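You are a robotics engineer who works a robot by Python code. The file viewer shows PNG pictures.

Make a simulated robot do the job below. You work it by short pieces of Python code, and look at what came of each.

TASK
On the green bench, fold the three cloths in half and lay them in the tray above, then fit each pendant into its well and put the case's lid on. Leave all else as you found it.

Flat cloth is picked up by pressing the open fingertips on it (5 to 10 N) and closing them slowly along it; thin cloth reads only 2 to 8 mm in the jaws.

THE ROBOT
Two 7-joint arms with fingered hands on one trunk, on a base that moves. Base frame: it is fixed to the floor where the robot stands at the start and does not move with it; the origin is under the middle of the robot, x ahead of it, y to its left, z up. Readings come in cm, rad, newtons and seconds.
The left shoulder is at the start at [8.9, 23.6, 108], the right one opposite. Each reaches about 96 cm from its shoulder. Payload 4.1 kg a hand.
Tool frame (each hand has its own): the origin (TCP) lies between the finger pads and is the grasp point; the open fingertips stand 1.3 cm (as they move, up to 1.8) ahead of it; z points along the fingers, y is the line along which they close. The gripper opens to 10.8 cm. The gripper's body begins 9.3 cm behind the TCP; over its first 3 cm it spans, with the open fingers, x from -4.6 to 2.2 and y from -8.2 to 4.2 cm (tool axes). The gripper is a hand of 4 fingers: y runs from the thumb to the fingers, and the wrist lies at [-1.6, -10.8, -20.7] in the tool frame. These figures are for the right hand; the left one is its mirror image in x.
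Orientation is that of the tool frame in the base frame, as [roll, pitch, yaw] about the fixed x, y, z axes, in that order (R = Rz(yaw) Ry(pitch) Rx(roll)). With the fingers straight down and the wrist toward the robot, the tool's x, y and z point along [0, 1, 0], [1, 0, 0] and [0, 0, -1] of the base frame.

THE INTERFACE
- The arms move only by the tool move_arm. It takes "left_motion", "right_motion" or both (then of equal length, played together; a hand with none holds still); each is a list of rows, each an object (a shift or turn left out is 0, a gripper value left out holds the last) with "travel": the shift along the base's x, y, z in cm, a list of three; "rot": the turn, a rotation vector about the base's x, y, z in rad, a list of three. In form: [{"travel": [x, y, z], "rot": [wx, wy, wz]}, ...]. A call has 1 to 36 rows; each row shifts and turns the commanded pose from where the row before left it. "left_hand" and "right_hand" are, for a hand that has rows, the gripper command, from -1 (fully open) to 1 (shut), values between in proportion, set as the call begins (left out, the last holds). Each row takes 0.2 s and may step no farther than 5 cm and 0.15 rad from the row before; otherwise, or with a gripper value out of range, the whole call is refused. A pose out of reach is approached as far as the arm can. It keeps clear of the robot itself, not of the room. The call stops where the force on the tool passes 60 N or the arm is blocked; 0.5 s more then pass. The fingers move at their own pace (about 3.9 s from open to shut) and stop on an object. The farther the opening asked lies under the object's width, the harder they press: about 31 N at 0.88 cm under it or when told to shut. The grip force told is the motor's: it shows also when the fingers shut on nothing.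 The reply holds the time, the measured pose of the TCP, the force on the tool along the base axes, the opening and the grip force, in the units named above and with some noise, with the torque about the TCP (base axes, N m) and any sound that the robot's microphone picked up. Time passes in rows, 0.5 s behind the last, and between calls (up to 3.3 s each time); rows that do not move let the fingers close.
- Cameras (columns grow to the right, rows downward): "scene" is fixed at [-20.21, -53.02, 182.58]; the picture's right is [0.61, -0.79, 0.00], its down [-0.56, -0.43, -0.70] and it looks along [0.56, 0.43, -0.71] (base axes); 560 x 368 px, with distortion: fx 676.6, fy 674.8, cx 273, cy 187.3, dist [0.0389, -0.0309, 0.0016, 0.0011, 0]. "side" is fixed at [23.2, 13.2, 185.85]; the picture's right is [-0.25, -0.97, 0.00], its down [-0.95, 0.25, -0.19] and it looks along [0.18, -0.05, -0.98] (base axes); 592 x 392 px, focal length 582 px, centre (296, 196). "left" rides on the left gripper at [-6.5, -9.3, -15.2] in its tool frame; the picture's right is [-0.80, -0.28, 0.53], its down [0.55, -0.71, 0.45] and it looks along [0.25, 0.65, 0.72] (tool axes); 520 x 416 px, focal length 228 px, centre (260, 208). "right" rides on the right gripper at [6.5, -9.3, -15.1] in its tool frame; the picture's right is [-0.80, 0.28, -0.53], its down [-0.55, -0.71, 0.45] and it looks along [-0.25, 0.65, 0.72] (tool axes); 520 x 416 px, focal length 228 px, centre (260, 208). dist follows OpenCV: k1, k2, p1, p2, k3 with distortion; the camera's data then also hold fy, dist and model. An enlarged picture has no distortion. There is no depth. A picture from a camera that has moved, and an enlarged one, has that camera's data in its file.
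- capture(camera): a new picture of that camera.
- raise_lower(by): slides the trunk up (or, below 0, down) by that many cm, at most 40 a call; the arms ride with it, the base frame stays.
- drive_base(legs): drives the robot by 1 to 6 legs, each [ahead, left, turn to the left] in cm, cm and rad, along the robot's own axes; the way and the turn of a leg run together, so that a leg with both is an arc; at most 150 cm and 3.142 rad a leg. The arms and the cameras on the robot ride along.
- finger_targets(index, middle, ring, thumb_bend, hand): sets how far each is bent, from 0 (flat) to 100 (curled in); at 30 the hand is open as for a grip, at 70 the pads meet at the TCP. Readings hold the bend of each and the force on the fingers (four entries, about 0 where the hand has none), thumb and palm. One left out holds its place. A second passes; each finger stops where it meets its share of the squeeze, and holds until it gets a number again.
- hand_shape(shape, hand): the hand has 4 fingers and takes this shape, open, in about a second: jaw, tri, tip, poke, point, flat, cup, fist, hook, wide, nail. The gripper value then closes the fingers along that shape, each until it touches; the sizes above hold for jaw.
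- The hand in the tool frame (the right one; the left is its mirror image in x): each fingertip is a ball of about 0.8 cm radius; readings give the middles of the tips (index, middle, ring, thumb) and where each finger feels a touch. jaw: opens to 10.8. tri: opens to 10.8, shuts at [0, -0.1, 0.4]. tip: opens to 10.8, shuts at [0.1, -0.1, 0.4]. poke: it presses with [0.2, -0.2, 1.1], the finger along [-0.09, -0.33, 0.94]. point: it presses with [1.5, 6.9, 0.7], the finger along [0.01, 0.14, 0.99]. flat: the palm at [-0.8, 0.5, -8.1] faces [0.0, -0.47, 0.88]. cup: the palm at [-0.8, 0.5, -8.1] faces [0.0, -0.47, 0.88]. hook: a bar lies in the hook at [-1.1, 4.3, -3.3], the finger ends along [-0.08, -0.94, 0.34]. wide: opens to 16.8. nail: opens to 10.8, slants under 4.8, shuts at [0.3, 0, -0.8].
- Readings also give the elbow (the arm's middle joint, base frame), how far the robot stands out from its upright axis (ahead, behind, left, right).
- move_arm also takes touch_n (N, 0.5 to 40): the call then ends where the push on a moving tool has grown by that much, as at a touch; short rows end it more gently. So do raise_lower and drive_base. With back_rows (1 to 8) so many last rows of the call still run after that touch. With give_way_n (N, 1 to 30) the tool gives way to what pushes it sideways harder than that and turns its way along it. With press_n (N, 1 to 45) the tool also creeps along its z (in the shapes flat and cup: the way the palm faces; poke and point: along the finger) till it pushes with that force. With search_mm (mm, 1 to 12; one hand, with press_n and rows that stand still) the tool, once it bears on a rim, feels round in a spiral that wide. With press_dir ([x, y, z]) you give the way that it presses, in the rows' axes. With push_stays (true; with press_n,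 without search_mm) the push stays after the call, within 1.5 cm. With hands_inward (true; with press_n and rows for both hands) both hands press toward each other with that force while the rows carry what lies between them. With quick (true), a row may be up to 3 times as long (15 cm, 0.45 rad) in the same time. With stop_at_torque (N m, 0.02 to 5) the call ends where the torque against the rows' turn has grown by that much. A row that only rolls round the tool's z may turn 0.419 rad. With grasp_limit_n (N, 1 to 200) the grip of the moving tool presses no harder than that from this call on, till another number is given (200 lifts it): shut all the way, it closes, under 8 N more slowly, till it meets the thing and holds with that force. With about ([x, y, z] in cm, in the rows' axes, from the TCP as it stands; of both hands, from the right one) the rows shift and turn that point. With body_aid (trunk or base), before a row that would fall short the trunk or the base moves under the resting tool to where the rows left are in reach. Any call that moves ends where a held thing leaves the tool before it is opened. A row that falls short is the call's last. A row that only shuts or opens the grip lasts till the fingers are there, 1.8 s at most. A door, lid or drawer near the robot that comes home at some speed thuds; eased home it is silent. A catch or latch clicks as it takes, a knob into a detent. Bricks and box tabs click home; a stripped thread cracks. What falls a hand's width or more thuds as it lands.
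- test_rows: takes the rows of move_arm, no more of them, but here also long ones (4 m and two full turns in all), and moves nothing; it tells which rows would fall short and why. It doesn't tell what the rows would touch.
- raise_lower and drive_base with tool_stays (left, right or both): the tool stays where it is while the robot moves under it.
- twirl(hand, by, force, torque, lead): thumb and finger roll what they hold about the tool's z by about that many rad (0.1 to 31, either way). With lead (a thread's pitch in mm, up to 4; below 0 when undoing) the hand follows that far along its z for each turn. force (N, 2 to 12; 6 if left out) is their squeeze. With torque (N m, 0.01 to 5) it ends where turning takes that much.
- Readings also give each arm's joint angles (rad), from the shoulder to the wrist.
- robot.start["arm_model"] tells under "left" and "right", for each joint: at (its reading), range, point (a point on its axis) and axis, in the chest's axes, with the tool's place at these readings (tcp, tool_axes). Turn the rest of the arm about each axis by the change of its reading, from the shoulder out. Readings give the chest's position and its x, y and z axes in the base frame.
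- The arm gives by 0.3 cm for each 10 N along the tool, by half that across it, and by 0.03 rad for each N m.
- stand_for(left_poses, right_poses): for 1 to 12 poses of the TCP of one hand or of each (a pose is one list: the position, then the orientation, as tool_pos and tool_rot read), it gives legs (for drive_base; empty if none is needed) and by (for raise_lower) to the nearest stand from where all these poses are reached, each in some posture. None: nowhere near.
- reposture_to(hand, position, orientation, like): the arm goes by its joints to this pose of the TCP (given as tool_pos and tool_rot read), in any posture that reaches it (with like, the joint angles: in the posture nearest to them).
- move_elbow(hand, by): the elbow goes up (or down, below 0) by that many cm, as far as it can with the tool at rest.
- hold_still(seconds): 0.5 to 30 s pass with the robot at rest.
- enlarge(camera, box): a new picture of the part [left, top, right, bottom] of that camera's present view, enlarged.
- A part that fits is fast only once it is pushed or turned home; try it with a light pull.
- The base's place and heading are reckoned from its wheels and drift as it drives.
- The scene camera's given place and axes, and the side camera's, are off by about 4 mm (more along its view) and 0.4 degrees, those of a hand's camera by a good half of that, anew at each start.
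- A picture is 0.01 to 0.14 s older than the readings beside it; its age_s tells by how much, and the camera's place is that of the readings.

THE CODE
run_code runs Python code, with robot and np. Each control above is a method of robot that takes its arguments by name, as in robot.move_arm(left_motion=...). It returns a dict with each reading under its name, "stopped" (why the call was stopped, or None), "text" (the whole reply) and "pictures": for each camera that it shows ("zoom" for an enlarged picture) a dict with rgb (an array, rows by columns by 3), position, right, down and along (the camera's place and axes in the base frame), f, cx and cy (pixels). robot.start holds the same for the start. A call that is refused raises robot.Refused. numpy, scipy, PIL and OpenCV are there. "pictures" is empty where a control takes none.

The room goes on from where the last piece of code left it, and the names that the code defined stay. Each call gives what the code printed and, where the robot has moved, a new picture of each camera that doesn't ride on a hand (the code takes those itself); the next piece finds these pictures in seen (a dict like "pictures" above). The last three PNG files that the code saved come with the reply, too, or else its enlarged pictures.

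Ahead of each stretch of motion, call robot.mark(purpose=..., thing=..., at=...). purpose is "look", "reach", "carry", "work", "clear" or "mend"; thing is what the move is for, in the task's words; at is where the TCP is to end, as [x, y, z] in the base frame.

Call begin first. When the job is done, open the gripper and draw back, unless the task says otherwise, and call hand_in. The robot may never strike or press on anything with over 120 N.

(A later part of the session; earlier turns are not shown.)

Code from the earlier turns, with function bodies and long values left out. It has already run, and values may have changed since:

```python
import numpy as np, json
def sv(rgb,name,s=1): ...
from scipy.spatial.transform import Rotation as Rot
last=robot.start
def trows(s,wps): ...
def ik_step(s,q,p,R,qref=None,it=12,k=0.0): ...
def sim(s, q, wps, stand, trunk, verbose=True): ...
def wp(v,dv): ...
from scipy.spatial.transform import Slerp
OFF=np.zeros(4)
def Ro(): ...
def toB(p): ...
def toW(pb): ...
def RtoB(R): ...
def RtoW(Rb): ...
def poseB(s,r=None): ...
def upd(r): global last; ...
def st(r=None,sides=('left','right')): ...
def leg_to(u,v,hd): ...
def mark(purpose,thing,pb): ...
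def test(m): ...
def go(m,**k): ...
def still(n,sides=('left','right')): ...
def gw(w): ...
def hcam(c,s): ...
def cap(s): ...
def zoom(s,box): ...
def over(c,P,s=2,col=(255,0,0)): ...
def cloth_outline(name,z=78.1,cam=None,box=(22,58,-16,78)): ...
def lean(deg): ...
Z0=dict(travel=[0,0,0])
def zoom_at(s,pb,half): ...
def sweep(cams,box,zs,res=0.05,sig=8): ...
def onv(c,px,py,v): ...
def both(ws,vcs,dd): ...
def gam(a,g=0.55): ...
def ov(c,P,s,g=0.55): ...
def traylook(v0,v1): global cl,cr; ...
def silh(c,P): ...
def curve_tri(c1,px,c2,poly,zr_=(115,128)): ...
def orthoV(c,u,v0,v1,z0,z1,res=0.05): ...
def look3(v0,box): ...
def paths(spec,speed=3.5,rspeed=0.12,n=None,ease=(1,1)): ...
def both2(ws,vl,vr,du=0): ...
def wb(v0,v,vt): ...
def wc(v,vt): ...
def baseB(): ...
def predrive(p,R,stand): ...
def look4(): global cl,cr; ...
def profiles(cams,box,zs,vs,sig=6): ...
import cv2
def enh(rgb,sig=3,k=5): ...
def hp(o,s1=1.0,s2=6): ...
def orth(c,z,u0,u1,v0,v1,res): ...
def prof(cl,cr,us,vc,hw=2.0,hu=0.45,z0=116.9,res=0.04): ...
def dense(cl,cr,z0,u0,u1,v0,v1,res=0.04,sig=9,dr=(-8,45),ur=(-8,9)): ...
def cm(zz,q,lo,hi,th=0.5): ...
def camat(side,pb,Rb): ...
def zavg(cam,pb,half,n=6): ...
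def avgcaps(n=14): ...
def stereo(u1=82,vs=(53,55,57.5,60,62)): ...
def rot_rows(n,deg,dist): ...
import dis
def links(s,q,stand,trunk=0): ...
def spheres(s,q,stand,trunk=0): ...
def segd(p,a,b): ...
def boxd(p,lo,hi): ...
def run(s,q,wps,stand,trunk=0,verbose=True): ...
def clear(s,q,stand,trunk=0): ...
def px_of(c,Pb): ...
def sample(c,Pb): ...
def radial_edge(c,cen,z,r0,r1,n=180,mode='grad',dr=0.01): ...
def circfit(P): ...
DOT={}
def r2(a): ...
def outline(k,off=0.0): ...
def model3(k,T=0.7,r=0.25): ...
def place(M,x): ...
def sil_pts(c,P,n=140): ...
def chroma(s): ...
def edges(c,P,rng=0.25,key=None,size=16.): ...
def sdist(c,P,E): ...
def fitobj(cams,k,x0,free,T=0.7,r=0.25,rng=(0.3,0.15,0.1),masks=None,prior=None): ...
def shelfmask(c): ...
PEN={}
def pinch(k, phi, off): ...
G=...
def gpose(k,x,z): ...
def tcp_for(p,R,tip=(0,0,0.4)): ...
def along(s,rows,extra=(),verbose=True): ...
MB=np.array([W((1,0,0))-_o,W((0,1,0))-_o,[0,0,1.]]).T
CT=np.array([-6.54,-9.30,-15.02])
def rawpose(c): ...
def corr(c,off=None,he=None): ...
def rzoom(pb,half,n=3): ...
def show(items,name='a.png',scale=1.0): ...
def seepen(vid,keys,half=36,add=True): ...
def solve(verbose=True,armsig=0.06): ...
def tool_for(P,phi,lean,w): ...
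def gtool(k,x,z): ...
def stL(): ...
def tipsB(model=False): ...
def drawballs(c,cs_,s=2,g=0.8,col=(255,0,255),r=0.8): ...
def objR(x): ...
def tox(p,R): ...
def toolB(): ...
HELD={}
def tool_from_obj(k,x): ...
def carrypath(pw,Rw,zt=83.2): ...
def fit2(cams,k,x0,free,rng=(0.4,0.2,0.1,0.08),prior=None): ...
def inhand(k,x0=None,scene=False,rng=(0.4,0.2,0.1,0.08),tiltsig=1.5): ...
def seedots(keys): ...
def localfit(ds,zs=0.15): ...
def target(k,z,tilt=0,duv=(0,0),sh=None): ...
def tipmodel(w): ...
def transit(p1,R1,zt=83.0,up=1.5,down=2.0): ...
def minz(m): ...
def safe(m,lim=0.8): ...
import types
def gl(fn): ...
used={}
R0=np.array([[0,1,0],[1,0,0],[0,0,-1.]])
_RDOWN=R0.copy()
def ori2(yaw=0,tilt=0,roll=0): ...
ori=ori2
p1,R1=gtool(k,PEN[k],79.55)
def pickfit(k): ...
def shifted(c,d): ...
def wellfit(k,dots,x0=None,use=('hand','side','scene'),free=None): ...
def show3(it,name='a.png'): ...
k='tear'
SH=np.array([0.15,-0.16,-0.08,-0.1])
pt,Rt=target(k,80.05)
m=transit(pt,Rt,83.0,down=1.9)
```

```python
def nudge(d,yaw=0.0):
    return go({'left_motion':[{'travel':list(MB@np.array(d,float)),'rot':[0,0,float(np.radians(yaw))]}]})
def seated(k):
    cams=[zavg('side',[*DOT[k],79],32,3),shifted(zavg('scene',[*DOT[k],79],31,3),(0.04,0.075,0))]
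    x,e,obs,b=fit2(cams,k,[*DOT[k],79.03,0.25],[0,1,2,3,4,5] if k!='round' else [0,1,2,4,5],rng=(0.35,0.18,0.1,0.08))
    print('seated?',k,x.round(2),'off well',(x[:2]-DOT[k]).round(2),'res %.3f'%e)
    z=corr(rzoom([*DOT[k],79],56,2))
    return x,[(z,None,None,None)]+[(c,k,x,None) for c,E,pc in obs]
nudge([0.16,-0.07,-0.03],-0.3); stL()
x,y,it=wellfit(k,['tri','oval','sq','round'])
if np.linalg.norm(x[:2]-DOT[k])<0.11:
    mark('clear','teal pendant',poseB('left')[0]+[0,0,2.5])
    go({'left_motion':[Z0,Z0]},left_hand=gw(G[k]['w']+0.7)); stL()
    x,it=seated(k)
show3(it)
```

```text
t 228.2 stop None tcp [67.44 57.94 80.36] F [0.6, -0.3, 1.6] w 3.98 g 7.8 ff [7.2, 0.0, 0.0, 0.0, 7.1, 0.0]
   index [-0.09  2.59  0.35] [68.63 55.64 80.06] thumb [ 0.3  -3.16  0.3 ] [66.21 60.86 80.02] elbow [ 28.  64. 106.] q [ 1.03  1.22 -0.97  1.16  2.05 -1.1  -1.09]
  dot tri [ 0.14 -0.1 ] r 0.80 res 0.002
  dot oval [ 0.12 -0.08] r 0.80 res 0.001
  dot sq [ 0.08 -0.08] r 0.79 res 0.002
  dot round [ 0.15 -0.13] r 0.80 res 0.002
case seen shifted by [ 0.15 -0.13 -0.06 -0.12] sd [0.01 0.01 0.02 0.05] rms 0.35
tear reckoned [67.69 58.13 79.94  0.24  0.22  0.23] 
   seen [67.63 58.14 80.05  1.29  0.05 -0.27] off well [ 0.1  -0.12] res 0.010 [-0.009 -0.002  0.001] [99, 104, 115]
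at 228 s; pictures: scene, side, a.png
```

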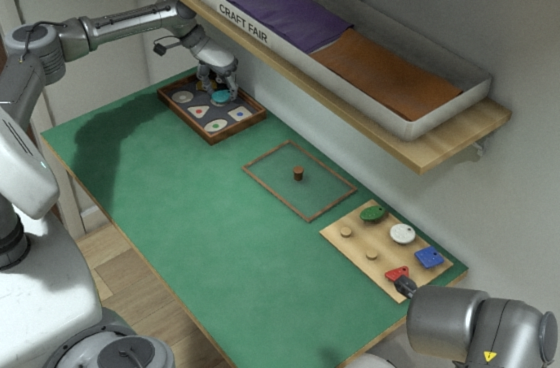

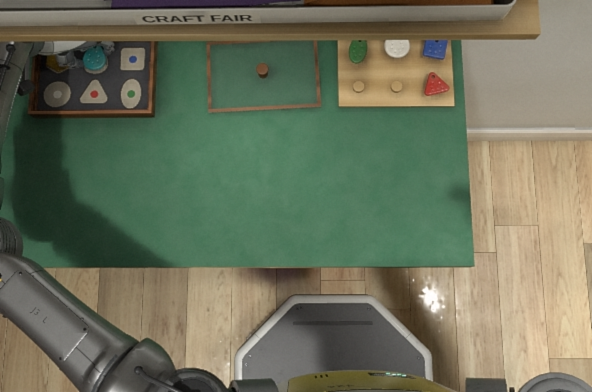

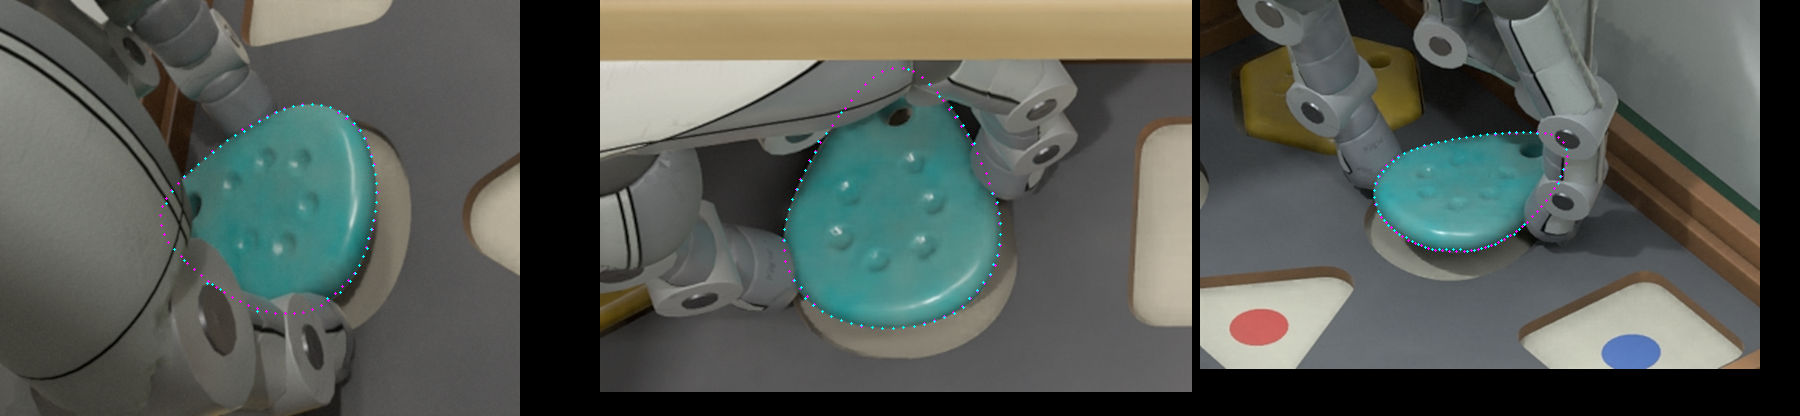

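```python
nudge([-0.12,0.16,-0.03],-0.6); stL()
x,y,it=wellfit(k,['tri','oval','sq'])
if np.linalg.norm(x[:2]-DOT[k]-[-0.02,0.04])<0.13:
    mark('clear','teal pendant',poseB('left')[0]+[0,0,2.5])
    go({'left_motion':[Z0,Z0]},left_hand=gw(G[k]['w']+0.7)); stL()
    x,it=seated(k)
show3(it)
```

```text
t 228.8 stop None tcp [67.34 58.06 80.33] F [0.9, -0.3, 1.3] w 3.98 g 7.8 ff [7.2, 0.0, 0.1, 0.1, 7.1, 0.0]
   index [-0.09  2.59  0.35] [68.5  55.74 80.04] thumb [ 0.3  -3.16  0.3 ] [66.15 61.   79.97] elbow [ 28.  64. 105.] q [ 1.03  1.22 -0.96  1.15  2.06 -1.12 -1.12]
  dot tri [ 0.14 -0.09] r 0.80 res 0.002
  dot oval [ 0.12 -0.06] r 0.80 res 0.002
  dot sq [ 0.07 -0.06] r 0.79 res 0.002
case seen shifted by [ 0.16 -0.12 -0.08 -0.13] sd [0.02 0.02 0.03 0.1 ] rms 0.35
tear reckoned [67.59 58.23 79.94 -0.65 -0.   -0.  ] 
   seen [67.51 58.25 80.05  0.04 -0.63 -1.21] off well [-0.01 -0.01] res 0.011 [-0.022 -0.02  -0.026] [96, 95, 110]
t 230.3 stop None tcp [67.29 58.06 80.33] F [-0.8, 0.4, 1.9] w 5.42 g 0.1 ff [0.0, 0.0, 0.1, 0.0, 0.1, 0.0]
   index [-0.07  3.4   0.45] [68.86 55.03 79.96] thumb [ 0.36 -3.54  0.24] [65.98 61.36 80.03] elbow [ 28.  64. 105.] q [ 1.03  1.22 -0.96  1.16  2.06 -1.12 -1.11]
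seated? tear [67.47 58.2  79.04 -0.25 -0.06 -1.54] off well [-0.06 -0.06] res 0.010
at 230 s; pictures: scene, side, a.png
```

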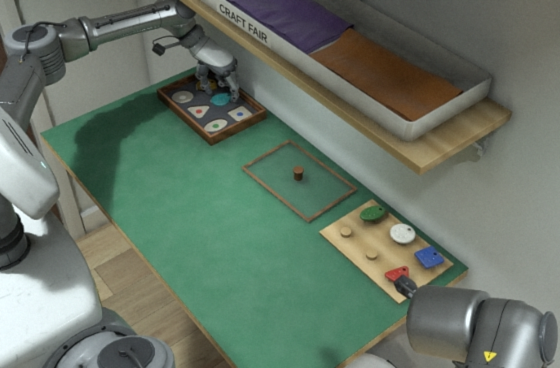

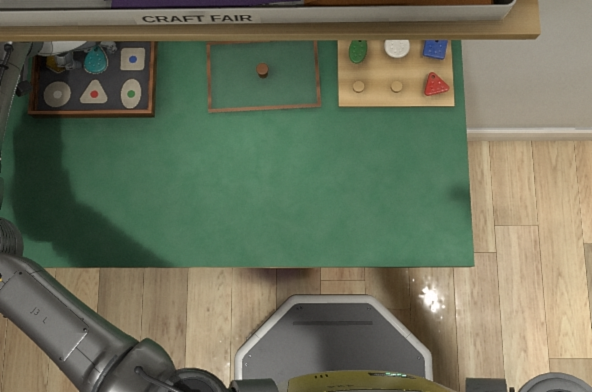

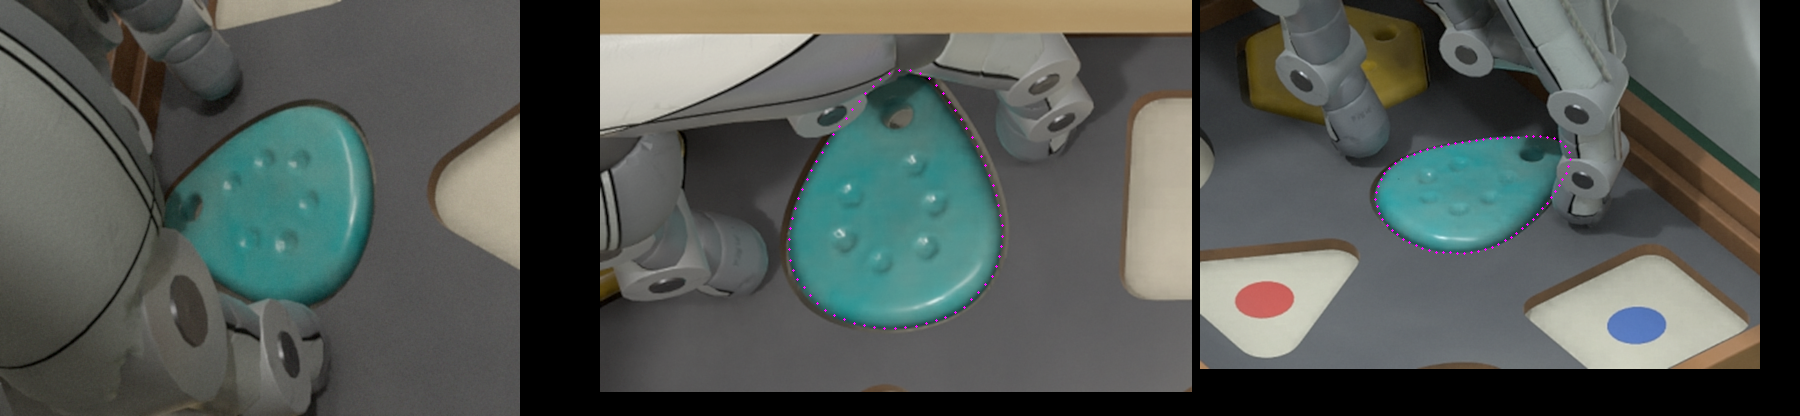

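```python
CMD={'p':poseB('left')[0]+[0,0.04,0.01]}
def goL(m,fixstart=True,**kw):
    rows=[dict(r) for r in m['left_motion']]
    Rz=Rot.from_euler('z',OFF[3]).as_matrix()
    if fixstart:
        d=MB@Rz.T@(poseB('left')[0]-CMD['p']); n=min(len(rows),3)
        for r in rows[:n]: r['travel']=list(np.array(r.get('travel',[0,0,0]),float)+d/n)
    CMD['p']=CMD['p']+Rz@MB.T@np.sum([r.get('travel',[0,0,0]) for r in rows],0)
    go({'left_motion':rows},**kw)
    e=toolB()[0]-CMD['p']; print('   tracking error',e.round(2))
    CMD['p']=CMD['p']+(0.25*e if last['stopped'] is None and np.linalg.norm(e)<0.4 else e)
def pickfit(k):
    p,R=toolB()
    cams=[corr(rzoom(PEN[k][:3],56,4)),zavg('scene',PEN[k][:3],32,3)]
    x,e,obs,b=fit2(cams,k,PEN[k],[0,1,3] if k!='round' else [0,1])
    t=R.T@(x[:3]-p); t=t+0.17*(CT-t)/np.linalg.norm(CT-t)
    HELD[k]=(t,R.T@objR(x)); print('pinched',k,x[:4].round(2),'res %.3f'%e,b.round(3),'in tool',t.round(2))
    return x,[(c,k,x,E) for c,E,pc in obs]
def fetch(k,name,zt=83.0,tol=0.25,extra=1.1):
    p1,R1=gtool(k,PEN[k],79.55)
    m=transit(p1,R1,zt)
    if not safe(m): return None
    mark('reach',name,p1); goL(m,left_hand=gw(G[k]['w']+extra)); stL()
    p,R=toolB(); c=corr(rzoom(PEN[k][:3],56,3)); x,e,obs,b=fit2([c],k,PEN[k],[0,1])
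    err=R.T@(x[:3]-p)-R1.T@(PEN[k][:3]-p1); print('   pendant off in tool',err.round(2),'seen-fixed',(x[:2]-PEN[k][:2]).round(2),'turn err',np.degrees(Rot.from_matrix(R@R1.T).as_rotvec()).round(1))
    it=[(c,k,x,obs[0][1])]
    if np.linalg.norm(err)<tol:
        goL({'left_motion':[Z0]},fixstart=False,left_hand=1,grasp_limit_n=8); stL(); print(last['left_touch'])
        x,it=pickfit(k)
    show3(it); return x
k='tri'; x=fetch(k,'red pendant',tol=0.2)
```

```text
left 22 rows {'wall': (2.6, 'pip', 0), 'shelf': (2.3, 'fore', 2), 'bench': (2.2, 'idx', 21), 'brL': (4.7, 'j6', 1)} joint margin (0.62, 4, 11)
   tracking error [-0.01 -0.04 -0.04]
t 235.6 stop None tcp [61.27 -8.14 79.87] F [0.2, 0.3, 2.0] w 5.63 g 0.1 ff [0.0, 0.0, 0.0, 0.0, 0.0, 0.0]
   index [-0.11  3.47  0.5 ] [ 63.74 -10.59  79.42] thumb [ 0.3  -3.59  0.28] [58.86 -5.47 79.54] elbow [ 43.  33. 101.] q [ 1.35  0.34 -1.34  1.59  0.85 -1.04  0.92]
   pendant off in tool [ 0.07 -0.09 -0.04] seen-fixed [-0.03  0.07] turn err [ 0.4 -0.1 -0.1]
   tracking error [-0.01 -0.04 -0.03]
t 237.1 stop None tcp [61.28 -8.15 79.86] F [0.2, 0.4, 1.9] w 4.08 g 8.5 ff [7.1, 0.0, 0.1, 0.1, 7.2, 0.0]
   index [0.05 2.52 0.4 ] [63.16 -9.83 79.5 ] thumb [ 0.35 -3.1   0.25] [59.25 -5.78 79.56] elbow [ 43.  33. 101.] q [ 1.35  0.34 -1.34  1.59  0.85 -1.04  0.91]
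[[0.04, 1.98, 0.41], None, None, [0.22, -2.36, 0.25]]
pinched tri [61.64 -8.34 79.45 14.28] res 0.013 [-0.002 -0.008] in tool [0.05 0.28 0.28]
at 237 s; pictures: scene, side, a.png
```

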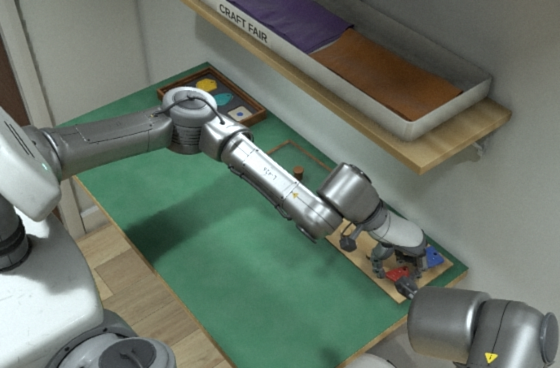

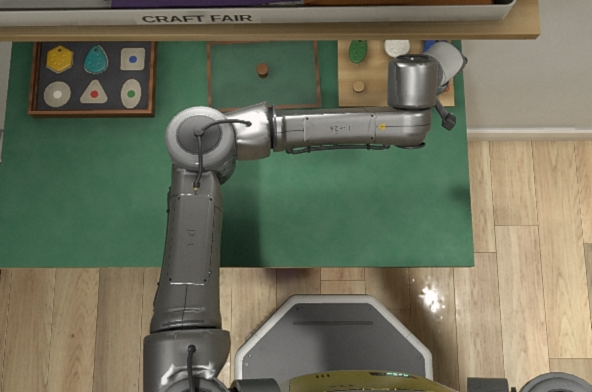

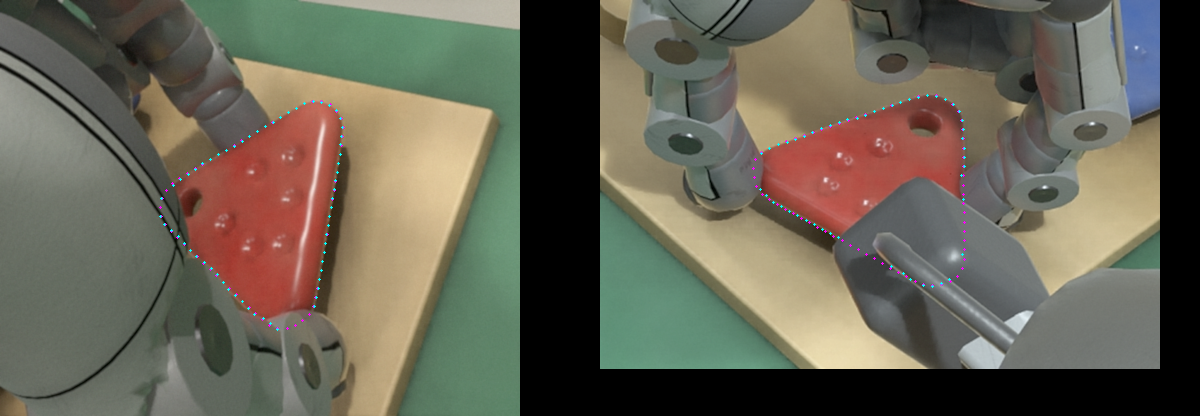

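```python
SH=np.array([0.15,-0.12,-0.07,-0.12])
def deliver(k,name,dots,tilt=0,dz=0.0,duv=(0,0),zt=83.0,tol=0.12,rel=0.6,auto=True):
    z=79.2+1.2-HELD[k][0][2]+dz
    pt,Rt=target(k,z,tilt,duv)
    m=transit(pt,Rt,zt,down=1.9)
    if not safe(m): return None
    mark('carry',name,pt); goL(m); stL()
    x,y,it=wellfit(k,dots)
    if auto and np.linalg.norm(x[:2]-DOT[k])<tol and (k=='round' or abs(x[3]-0.25)<1.8): x,it=letgo(k,name,rel)
    show3(it); return x
def letgo(k,name,rel=0.6):
    mark('clear',name,poseB('left')[0]+[0,0,2.5])
    goL({'left_motion':[Z0,Z0]},fixstart=False,left_hand=gw(G[k]['w']+rel)); stL()
    return seated(k)
x=deliver('tri','red pendant',['oval','sq','round'])
```

```text
left 22 rows {'shelf': (2.2, 'fore', 17), 'bench': (2.6, 'idx', 21)} joint margin (0.52, 4, 9)
   tracking error [ 0.02 -0.01 -0.01]
t 242.8 stop None tcp [60.25 58.34 80.31] F [0.9, -0.9, 3.5] w 3.79 g 8.2 ff [7.5, 0.0, 0.0, 0.0, 7.6, 0.0]
   index [0.05 2.52 0.4 ] [61.68 56.26 79.97] thumb [ 0.35 -3.1   0.25] [58.86 61.13 79.99] elbow [ 22.  68. 108.] q [ 0.96  1.42 -1.03  1.44  2.15 -0.99 -0.95]
  dot oval [ 0.13 -0.07] r 0.80 res 0.002
  dot sq [-0.12  0.11] r 0.87 res 0.052
  dot round [ 0.16 -0.13] r 0.80 res 0.002
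case seen shifted by [ 0.19 -0.12 -0.06 -0.1 ] sd [0.02 0.01 0.02 0.09] rms 0.08
tri reckoned [60.29 58.22 80.09  0.48 -0.13 -0.38] 
   seen [60.29 58.28 80.07  0.81 -0.59 -1.36] off well [-0.02  0.05] res 0.010 [-0.018 -0.002  0.003] [106, 125, 123]
   tracking error [ 0.01 -0.01 -0.  ]
t 244.4 stop None tcp [60.25 58.34 80.32] F [0.8, -0.9, 3.8] w 5.27 g 0.1 ff [0.0, 0.0, 0.0, 0.1, 0.3, 0.0]
   index [0.06 3.42 0.5 ] [62.17 55.5  79.9 ] thumb [ 0.25 -3.52  0.34] [58.54 61.42 79.9 ] elbow [ 22.  68. 108.] q [ 0.96  1.42 -1.03  1.44  2.15 -0.99 -0.95]
seated? tri [60.33 58.24 78.91  0.2   0.29 -1.54] off well [0.02 0.01] res 0.007
at 244 s; pictures: scene, side, a.png
```

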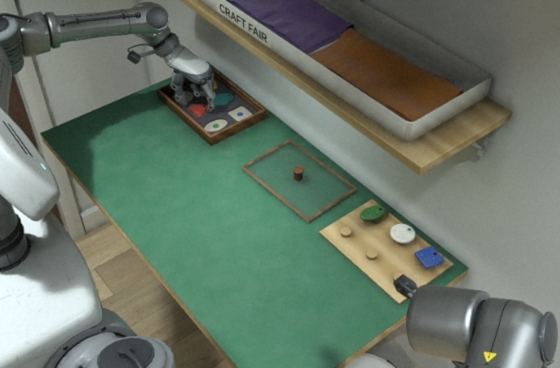

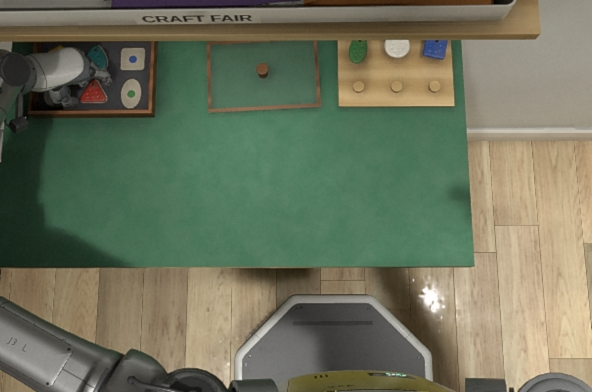

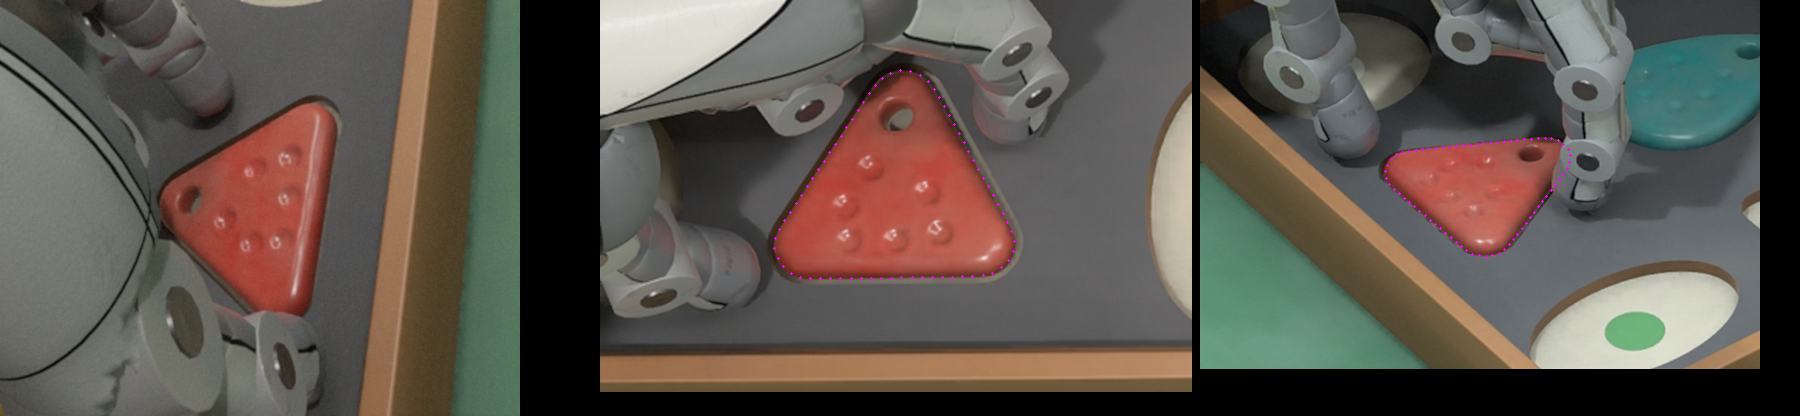

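```python
def deliver(k,name,dots,tilt=0,dz=0.0,duv=(0,0),zt=83.0,tol=0.12,rel=0.6,auto=True,use=('hand','side','scene')):
    pt,Rt=target(k,80.0,tilt,duv); a,b=tipmodel(G[k]['w'])
    low=min((pt+Rt@a)[2]-0.8,(pt+Rt@b)[2]-0.9)-SH[2]
    pt=pt+[0,0,79.29-low+dz]; print('   release: pendant z %.2f'%(80+79.29-low+dz),'index',(pt+Rt@a-SH[:3]).round(2),'thumb',(pt+Rt@b-SH[:3]).round(2))
    m=transit(pt,Rt,zt,down=1.8)
    if not safe(m): return None
    mark('carry',name,pt); goL(m); stL()
    x,y,it=wellfit(k,dots,use=use)
    if auto and np.linalg.norm(x[:2]-DOT[k])<tol and (k=='round' or abs(x[3]-0.25)<1.8): x,it=letgo(k,name,rel)
    show3(it); return x
x=fetch('oval','green pendant',tol=0.25)
```

```text
left 19 rows {'wall': (2.9, 'j6b', 15), 'shelf': (2.3, 'fore', 2), 'bench': (1.7, 'idx', 18)} joint margin (0.71, 5, 0)
   tracking error [-0.01 -0.08 -0.  ]
t 249.4 stop None tcp [68.9   6.41 79.87] F [0.2, 0.3, 1.2] w 4.66 g 0.1 ff [0.0, 0.0, 0.1, 0.0, 0.1, 0.0]
   index [0.   3.11 0.44] [68.87  3.28 79.57] thumb [ 0.29 -3.24  0.31] [69.45  9.61 79.56] elbow [ 41.  45. 103.] q [ 1.3   0.63 -1.25  1.54  1.49 -0.76 -0.61]
   pendant off in tool [-0.01 -0.04 -0.01] seen-fixed [-0.02 -0.04] turn err [-0.1 -0.  -0.1]
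   tracking error [-0.05 -0.02 -0.01]
t 250.9 stop None tcp [68.86  6.44 79.86] F [0.8, -0.4, 0.9] w 3.09 g 8.0 ff [6.9, 0.1, 0.0, 0.0, 6.8, 0.0]
   index [0.03 2.36 0.42] [68.9   4.06 79.56] thumb [ 0.1  -2.31  0.22] [69.15  8.73 79.61] elbow [ 41.  45. 103.] q [ 1.3   0.63 -1.25  1.54  1.49 -0.76 -0.61]
[[-0.05, 1.8, 0.36], None, None, [0.13, -1.69, 0.35]]
pinched oval [69.03  6.36 79.45 -9.11] res 0.013 [0.012 0.007] in tool [-0.04 -0.08  0.31]
at 251 s; pictures: scene, side, a.png
```

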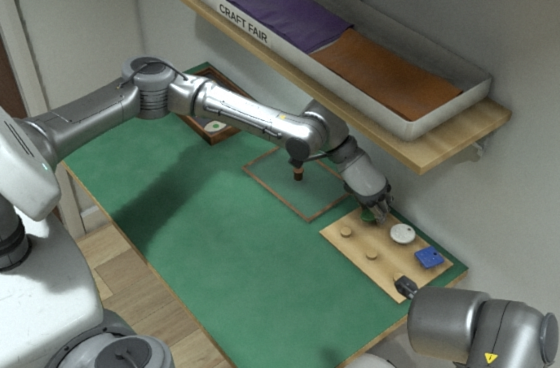

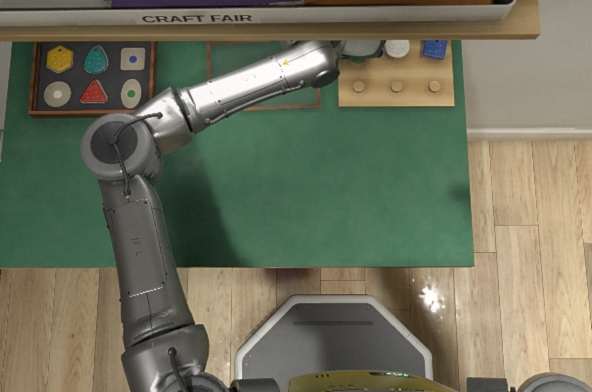

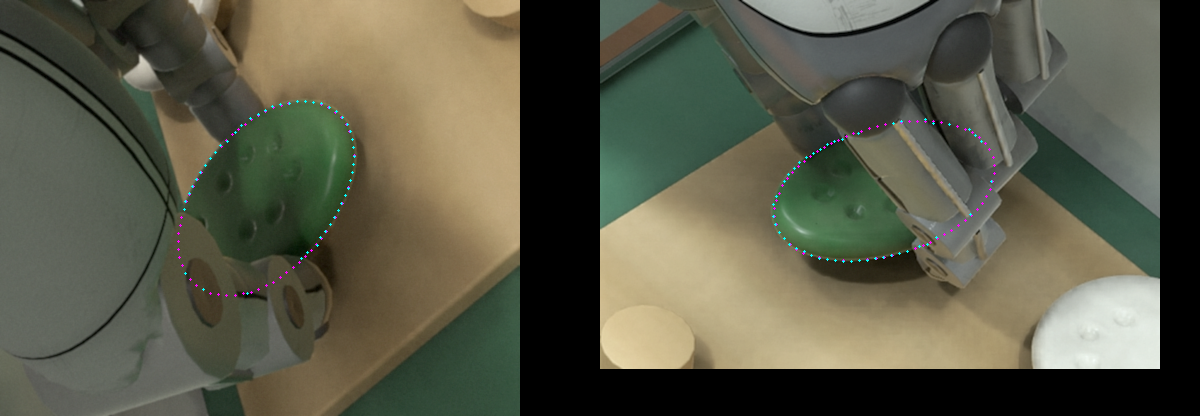

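```python
x=deliver('oval','green pendant',['sq','round'],tilt=3,rel=0.45,auto=False)
```

```text
release: pendant z 80.36 index [60.6  48.49 80.47] thumb [60.24 53.69 80.19]
left 17 rows {'wall': (2.8, 'j6b', 0), 'shelf': (3.6, 'fore', 12), 'bench': (2.2, 'idx', 0)} joint margin (0.69, 5, 13)
   tracking error [-0.   -0.03 -0.01]
t 255.5 stop None tcp [60.43 50.85 80.59] F [-0.1, -1.2, 1.4] w 3.21 g 8.1 ff [6.9, 0.0, 0.0, 0.0, 7.0, 0.0]
   index [-0.03  2.17  0.35] [60.74 48.68 80.43] thumb [ 0.23 -2.42  0.35] [60.51 53.27 80.14] elbow [ 20.  68. 107.] q [ 0.87  1.43 -0.94  1.66  2.17 -0.87 -1.41]
  dot sq [-0.22 -0.24] r 0.74 res 0.087
oval reckoned [60.34 50.99 80.35 -0.03 -0.32 -2.7 ] 
   seen [60.36 50.98 80.32 -1.32 -0.13 -3.49] off well [ 0.01 -0.03] res 0.014 [0.017 0.036 0.024] [88, 45, 105]
at 256 s; pictures: scene, side, a.png
```

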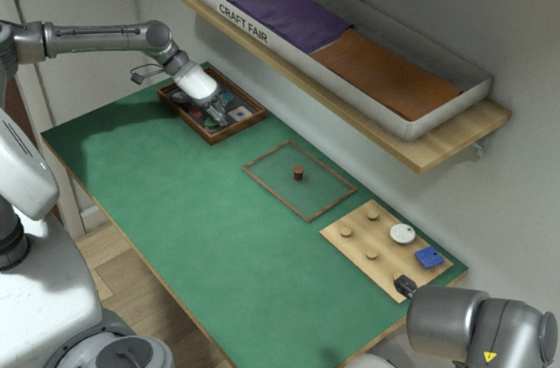

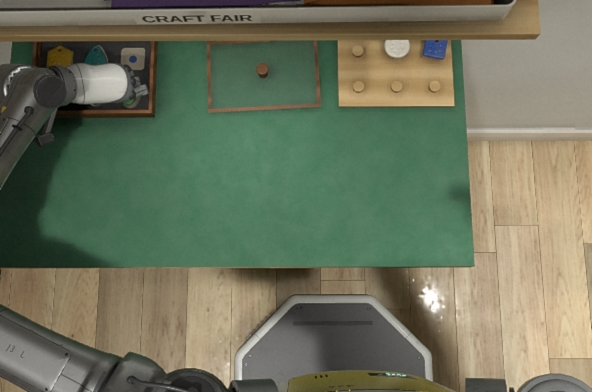

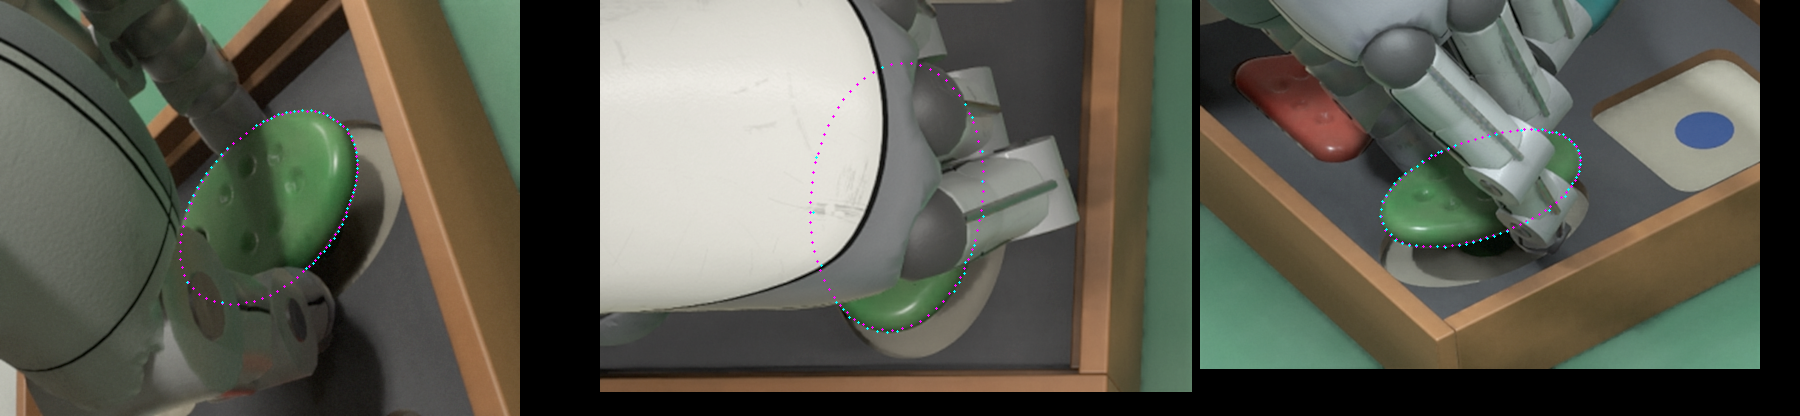

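```python
x,it=letgo('oval','green pendant',0.45); show3(it)
```

```text
tracking error [-0.   -0.02 -0.  ]
t 257.1 stop None tcp [60.43 50.85 80.59] F [-0.1, -1.2, 1.5] w 4.1 g 0.0 ff [0.0, 0.0, 0.0, 0.0, 0.0, 0.0]
   index [-0.01  2.69  0.37] [60.82 48.17 80.46] thumb [ 0.29 -2.77  0.34] [60.53 53.62 80.14] elbow [ 20.  68. 107.] q [ 0.87  1.43 -0.94  1.66  2.17 -0.87 -1.41]
seated? oval [60.33 50.88 79.03 -0.53  0.1  -2.05] off well [-0.02 -0.14] res 0.008
at 257 s; pictures: scene, side, a.png
```

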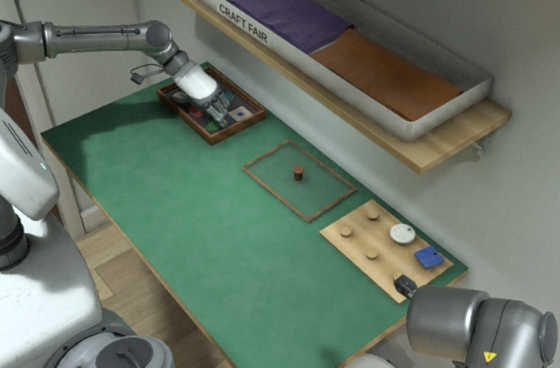

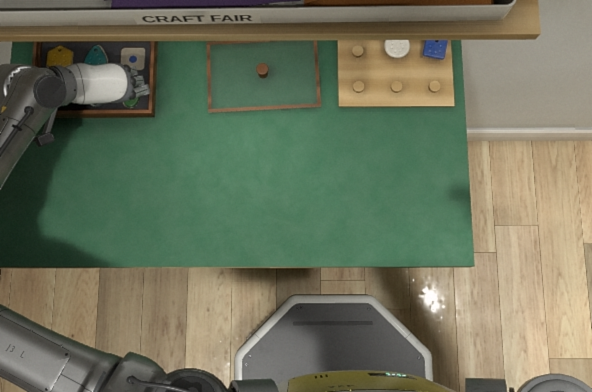

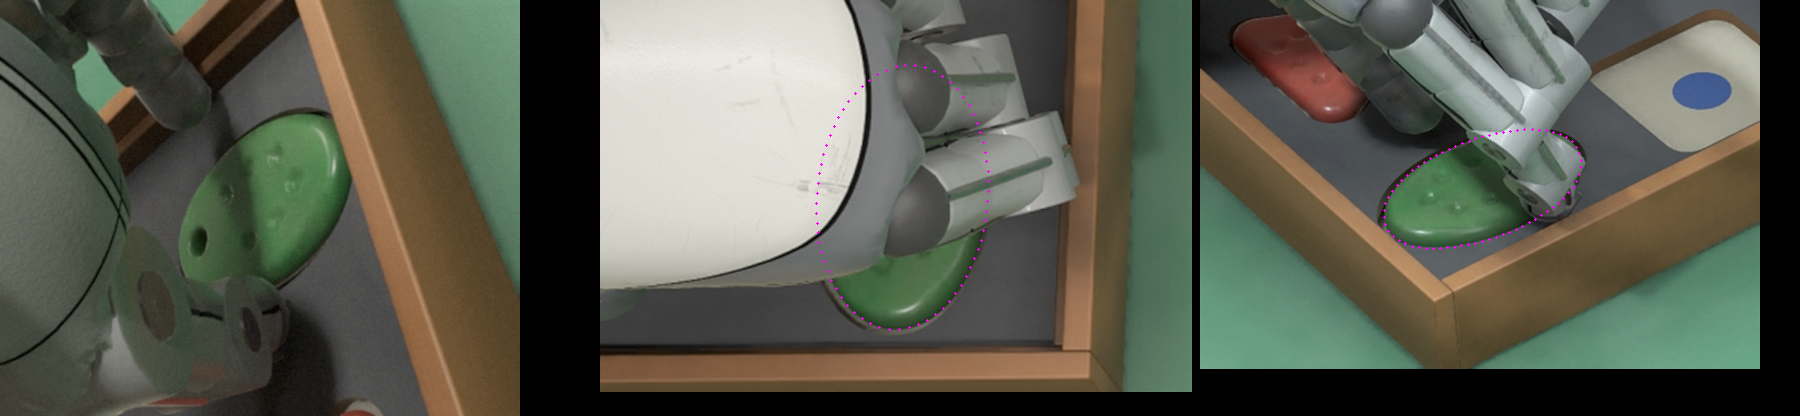

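```python
def transit(p1,R1,zt=83.0,up=1.5,down=2.0):
    p0,Ra=poseB('left'); sl=Slerp([0,1],Rot.from_matrix(np.array([Ra,R1])))
    f_=lambda t,z:(np.r_[(p0+(p1-p0)*t)[:2],z],sl(t).as_matrix())
    wp_=[f_(0.06,zt-0.15),f_(0.5,zt),f_(0.95,zt-0.1),(p1+[0,0,down],R1),(p1,R1)]; sp_=[2.5,4.6,4.6,2.2,0.85]
    if p0[2]<81.6: wp_=[(p0+[0,0,up],Ra)]+wp_; sp_=[1.1]+sp_
    return paths({'left':wp_},speed=sp_)
LIFT=[{'travel':[0,0,d],'rot':[0,0,0]} for d in (0.8,1.1)]
def letgo(k,name,rel=0.6):
    mark('clear',name,poseB('left')[0]+[0,0,1.9])
    goL({'left_motion':[Z0,Z0,Z0]+LIFT},fixstart=False,left_hand=gw(G[k]['w']+rel)); stL()
    return seated(k)
goL({'left_motion':LIFT},fixstart=False)
x=fetch('round','white pendant',tol=0.25)
```

```text
tracking error [-0.04 -0.    0.03]
left 17 rows {'wall': (1.3, 'pip', 13), 'shelf': (3.6, 'j6b', 10), 'bench': (1.7, 'idx', 16)} joint margin (0.55, 4, 5)
   tracking error [0.05 0.06 0.05]
t 262.4 stop None tcp [69.85 -1.3  79.89] F [-0.9, 0.2, 1.9] w 6.21 g 0.1 ff [0.0, 0.0, 0.1, 0.1, 0.0, 0.0]
   index [-0.02  3.79  0.3 ] [72.09 -4.36 79.74] thumb [ 0.41 -3.91  0.31] [68.01  2.18 79.59] elbow [42. 35. 99.] q [ 1.28  0.37 -1.27  1.48  0.72 -1.02  0.46]
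   pendant off in tool [-0.18 -0.03 -0.01] seen-fixed [-0.11 -0.01] turn err [-0.1  0.2  0.2]
   tracking error [0.01 0.02 0.05]
t 264.1 stop None tcp [69.81 -1.32 79.91] F [-0.9, 0.3, 2.3] w 4.25 g 7.8 ff [7.4, 0.1, 0.0, 0.0, 7.6, 0.0]
   index [-0.04  2.76  0.39] [71.48 -3.53 79.63] thumb [ 0.32 -3.38  0.24] [68.19  1.66 79.67] elbow [42. 35. 99.] q [ 1.28  0.37 -1.27  1.48  0.72 -1.02  0.46]
[[0.0, 2.17, 0.43], None, None, [0.24, -2.71, 0.29]]
pinched round [ 69.81  -1.09  79.45 -13.  ] res 0.013 [-0.008  0.017] in tool [-0.06 -0.31  0.34]
at 264 s; pictures: scene, side, a.png
```

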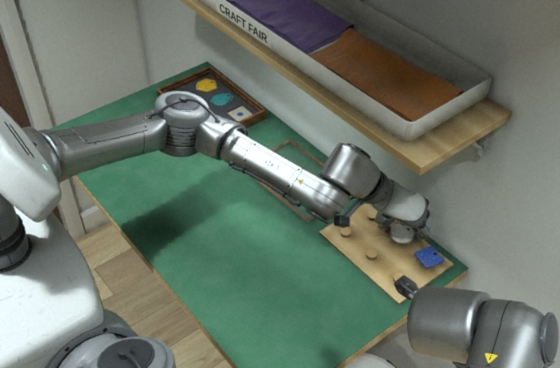

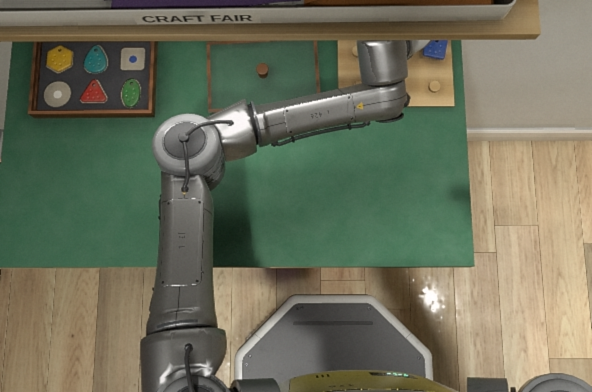

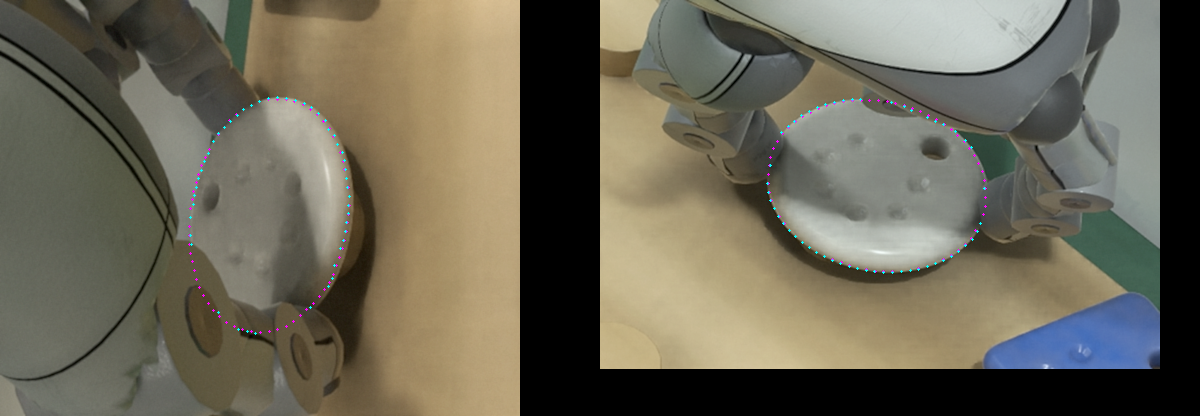

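```python
HELD['round']=(HELD['round'][0],HELD['round'][1]@Rot.from_euler('z',5,degrees=True).as_matrix())
x=deliver('round','white pendant',['sq'],dz=0.05,rel=0.55,auto=False)
```

```text
release: pendant z 80.18 index [62.64 62.93 80.23] thumb [58.38 67.96 80.24]
left 22 rows {'wall': (1.1, 'pip', 0), 'shelf': (3.4, 'j6b', 5), 'bench': (2.3, 'idx', 0)} joint margin (0.51, 4, 11)
   tracking error [-0.01  0.03 -0.02]
t 269.8 stop None tcp [60.58 65.15 80.44] F [0.0, 0.5, 2.2] w 4.33 g 7.7 ff [8.1, 0.1, 0.1, 0.0, 8.0, 0.1]
   index [-0.04  2.76  0.39] [62.54 63.19 80.16] thumb [ 0.32 -3.38  0.24] [58.55 67.87 80.19] elbow [ 16.  70. 111.] q [ 0.85  1.59 -1.1   1.68  1.83 -0.52 -0.76]
  dot sq [ 0.01 -0.1 ] r 0.79 res 0.002
round reckoned [60.27 65.47 80.16  0.    0.02 -0.19] 
   seen [60.13 65.48 80.19  0.    1.05 -1.  ] off well [-0.15  0.04] res 0.012 [0.023 0.019 0.024] [111, 87, 127]
at 270 s; pictures: scene, side, a.png
```

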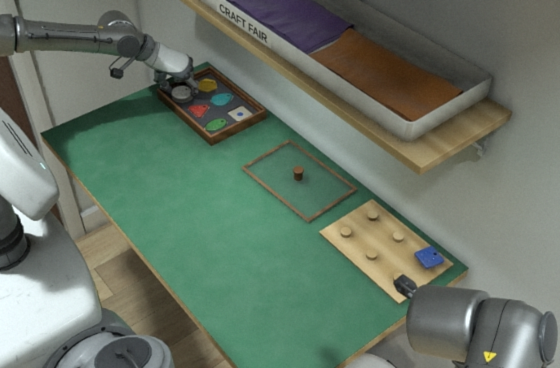

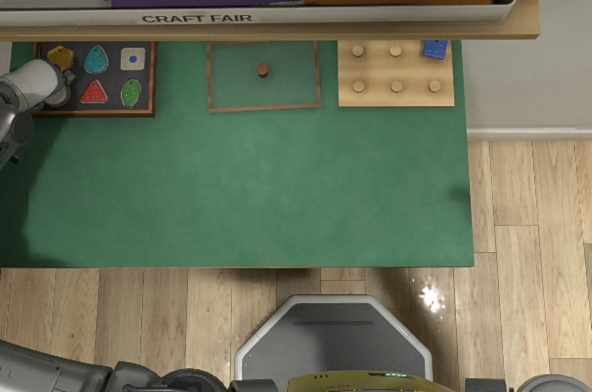

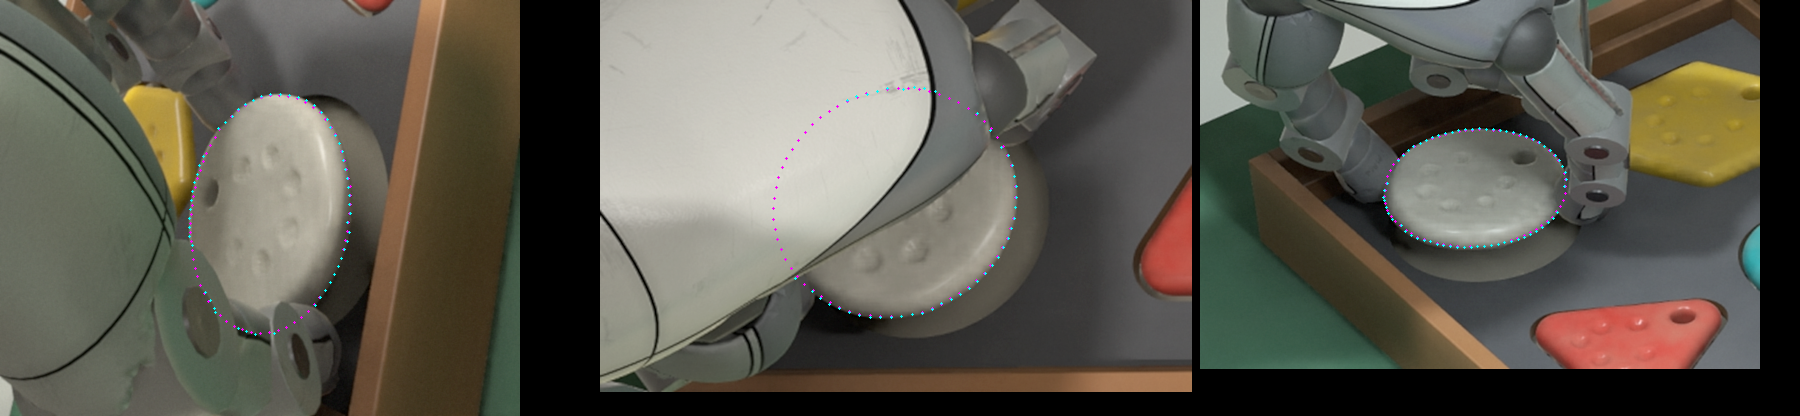

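```python
def nudge(d,yaw=0.0):
    goL({'left_motion':[{'travel':list(MB@np.array(d,float)),'rot':[0,0,float(np.radians(yaw))]}]},fixstart=False)
nudge([0.11,0.01,-0.02])
x,y,it=wellfit('round',[])
if np.linalg.norm(x[:2]-DOT['round'])<0.13: x,it=letgo('round','white pendant',0.55)
show3(it)
```

```text
tracking error [ 0.   -0.01 -0.01]
round reckoned [60.39 65.45 80.14 -0.03  0.08 -0.24] 
   seen [60.25 65.47 80.14 -0.03  0.31 -1.2 ] off well [-0.03  0.03] res 0.013 [0.02  0.011 0.023] [113, 86, 126]
   tracking error [ 0.04 -0.01 -0.03]
t 272.6 stop None tcp [60.74 65.12 82.3 ] F [2.1, 0.4, 1.6] w 5.78 g 0.0 ff [0.0, 0.0, 0.1, 0.0, 0.0, 0.0]
   index [0.05 3.46 0.34] [63.23 62.69 82.13] thumb [ 0.27 -3.56  0.31] [58.58 67.96 81.96] elbow [ 16.  70. 111.] q [ 0.87  1.61 -1.08  1.68  1.84 -0.56 -0.75]
seated? round [60.27 65.7  79.01  0.25  2.16 -0.03] off well [-0.    0.26] res 0.011
at 273 s; pictures: scene, side, a.png
```

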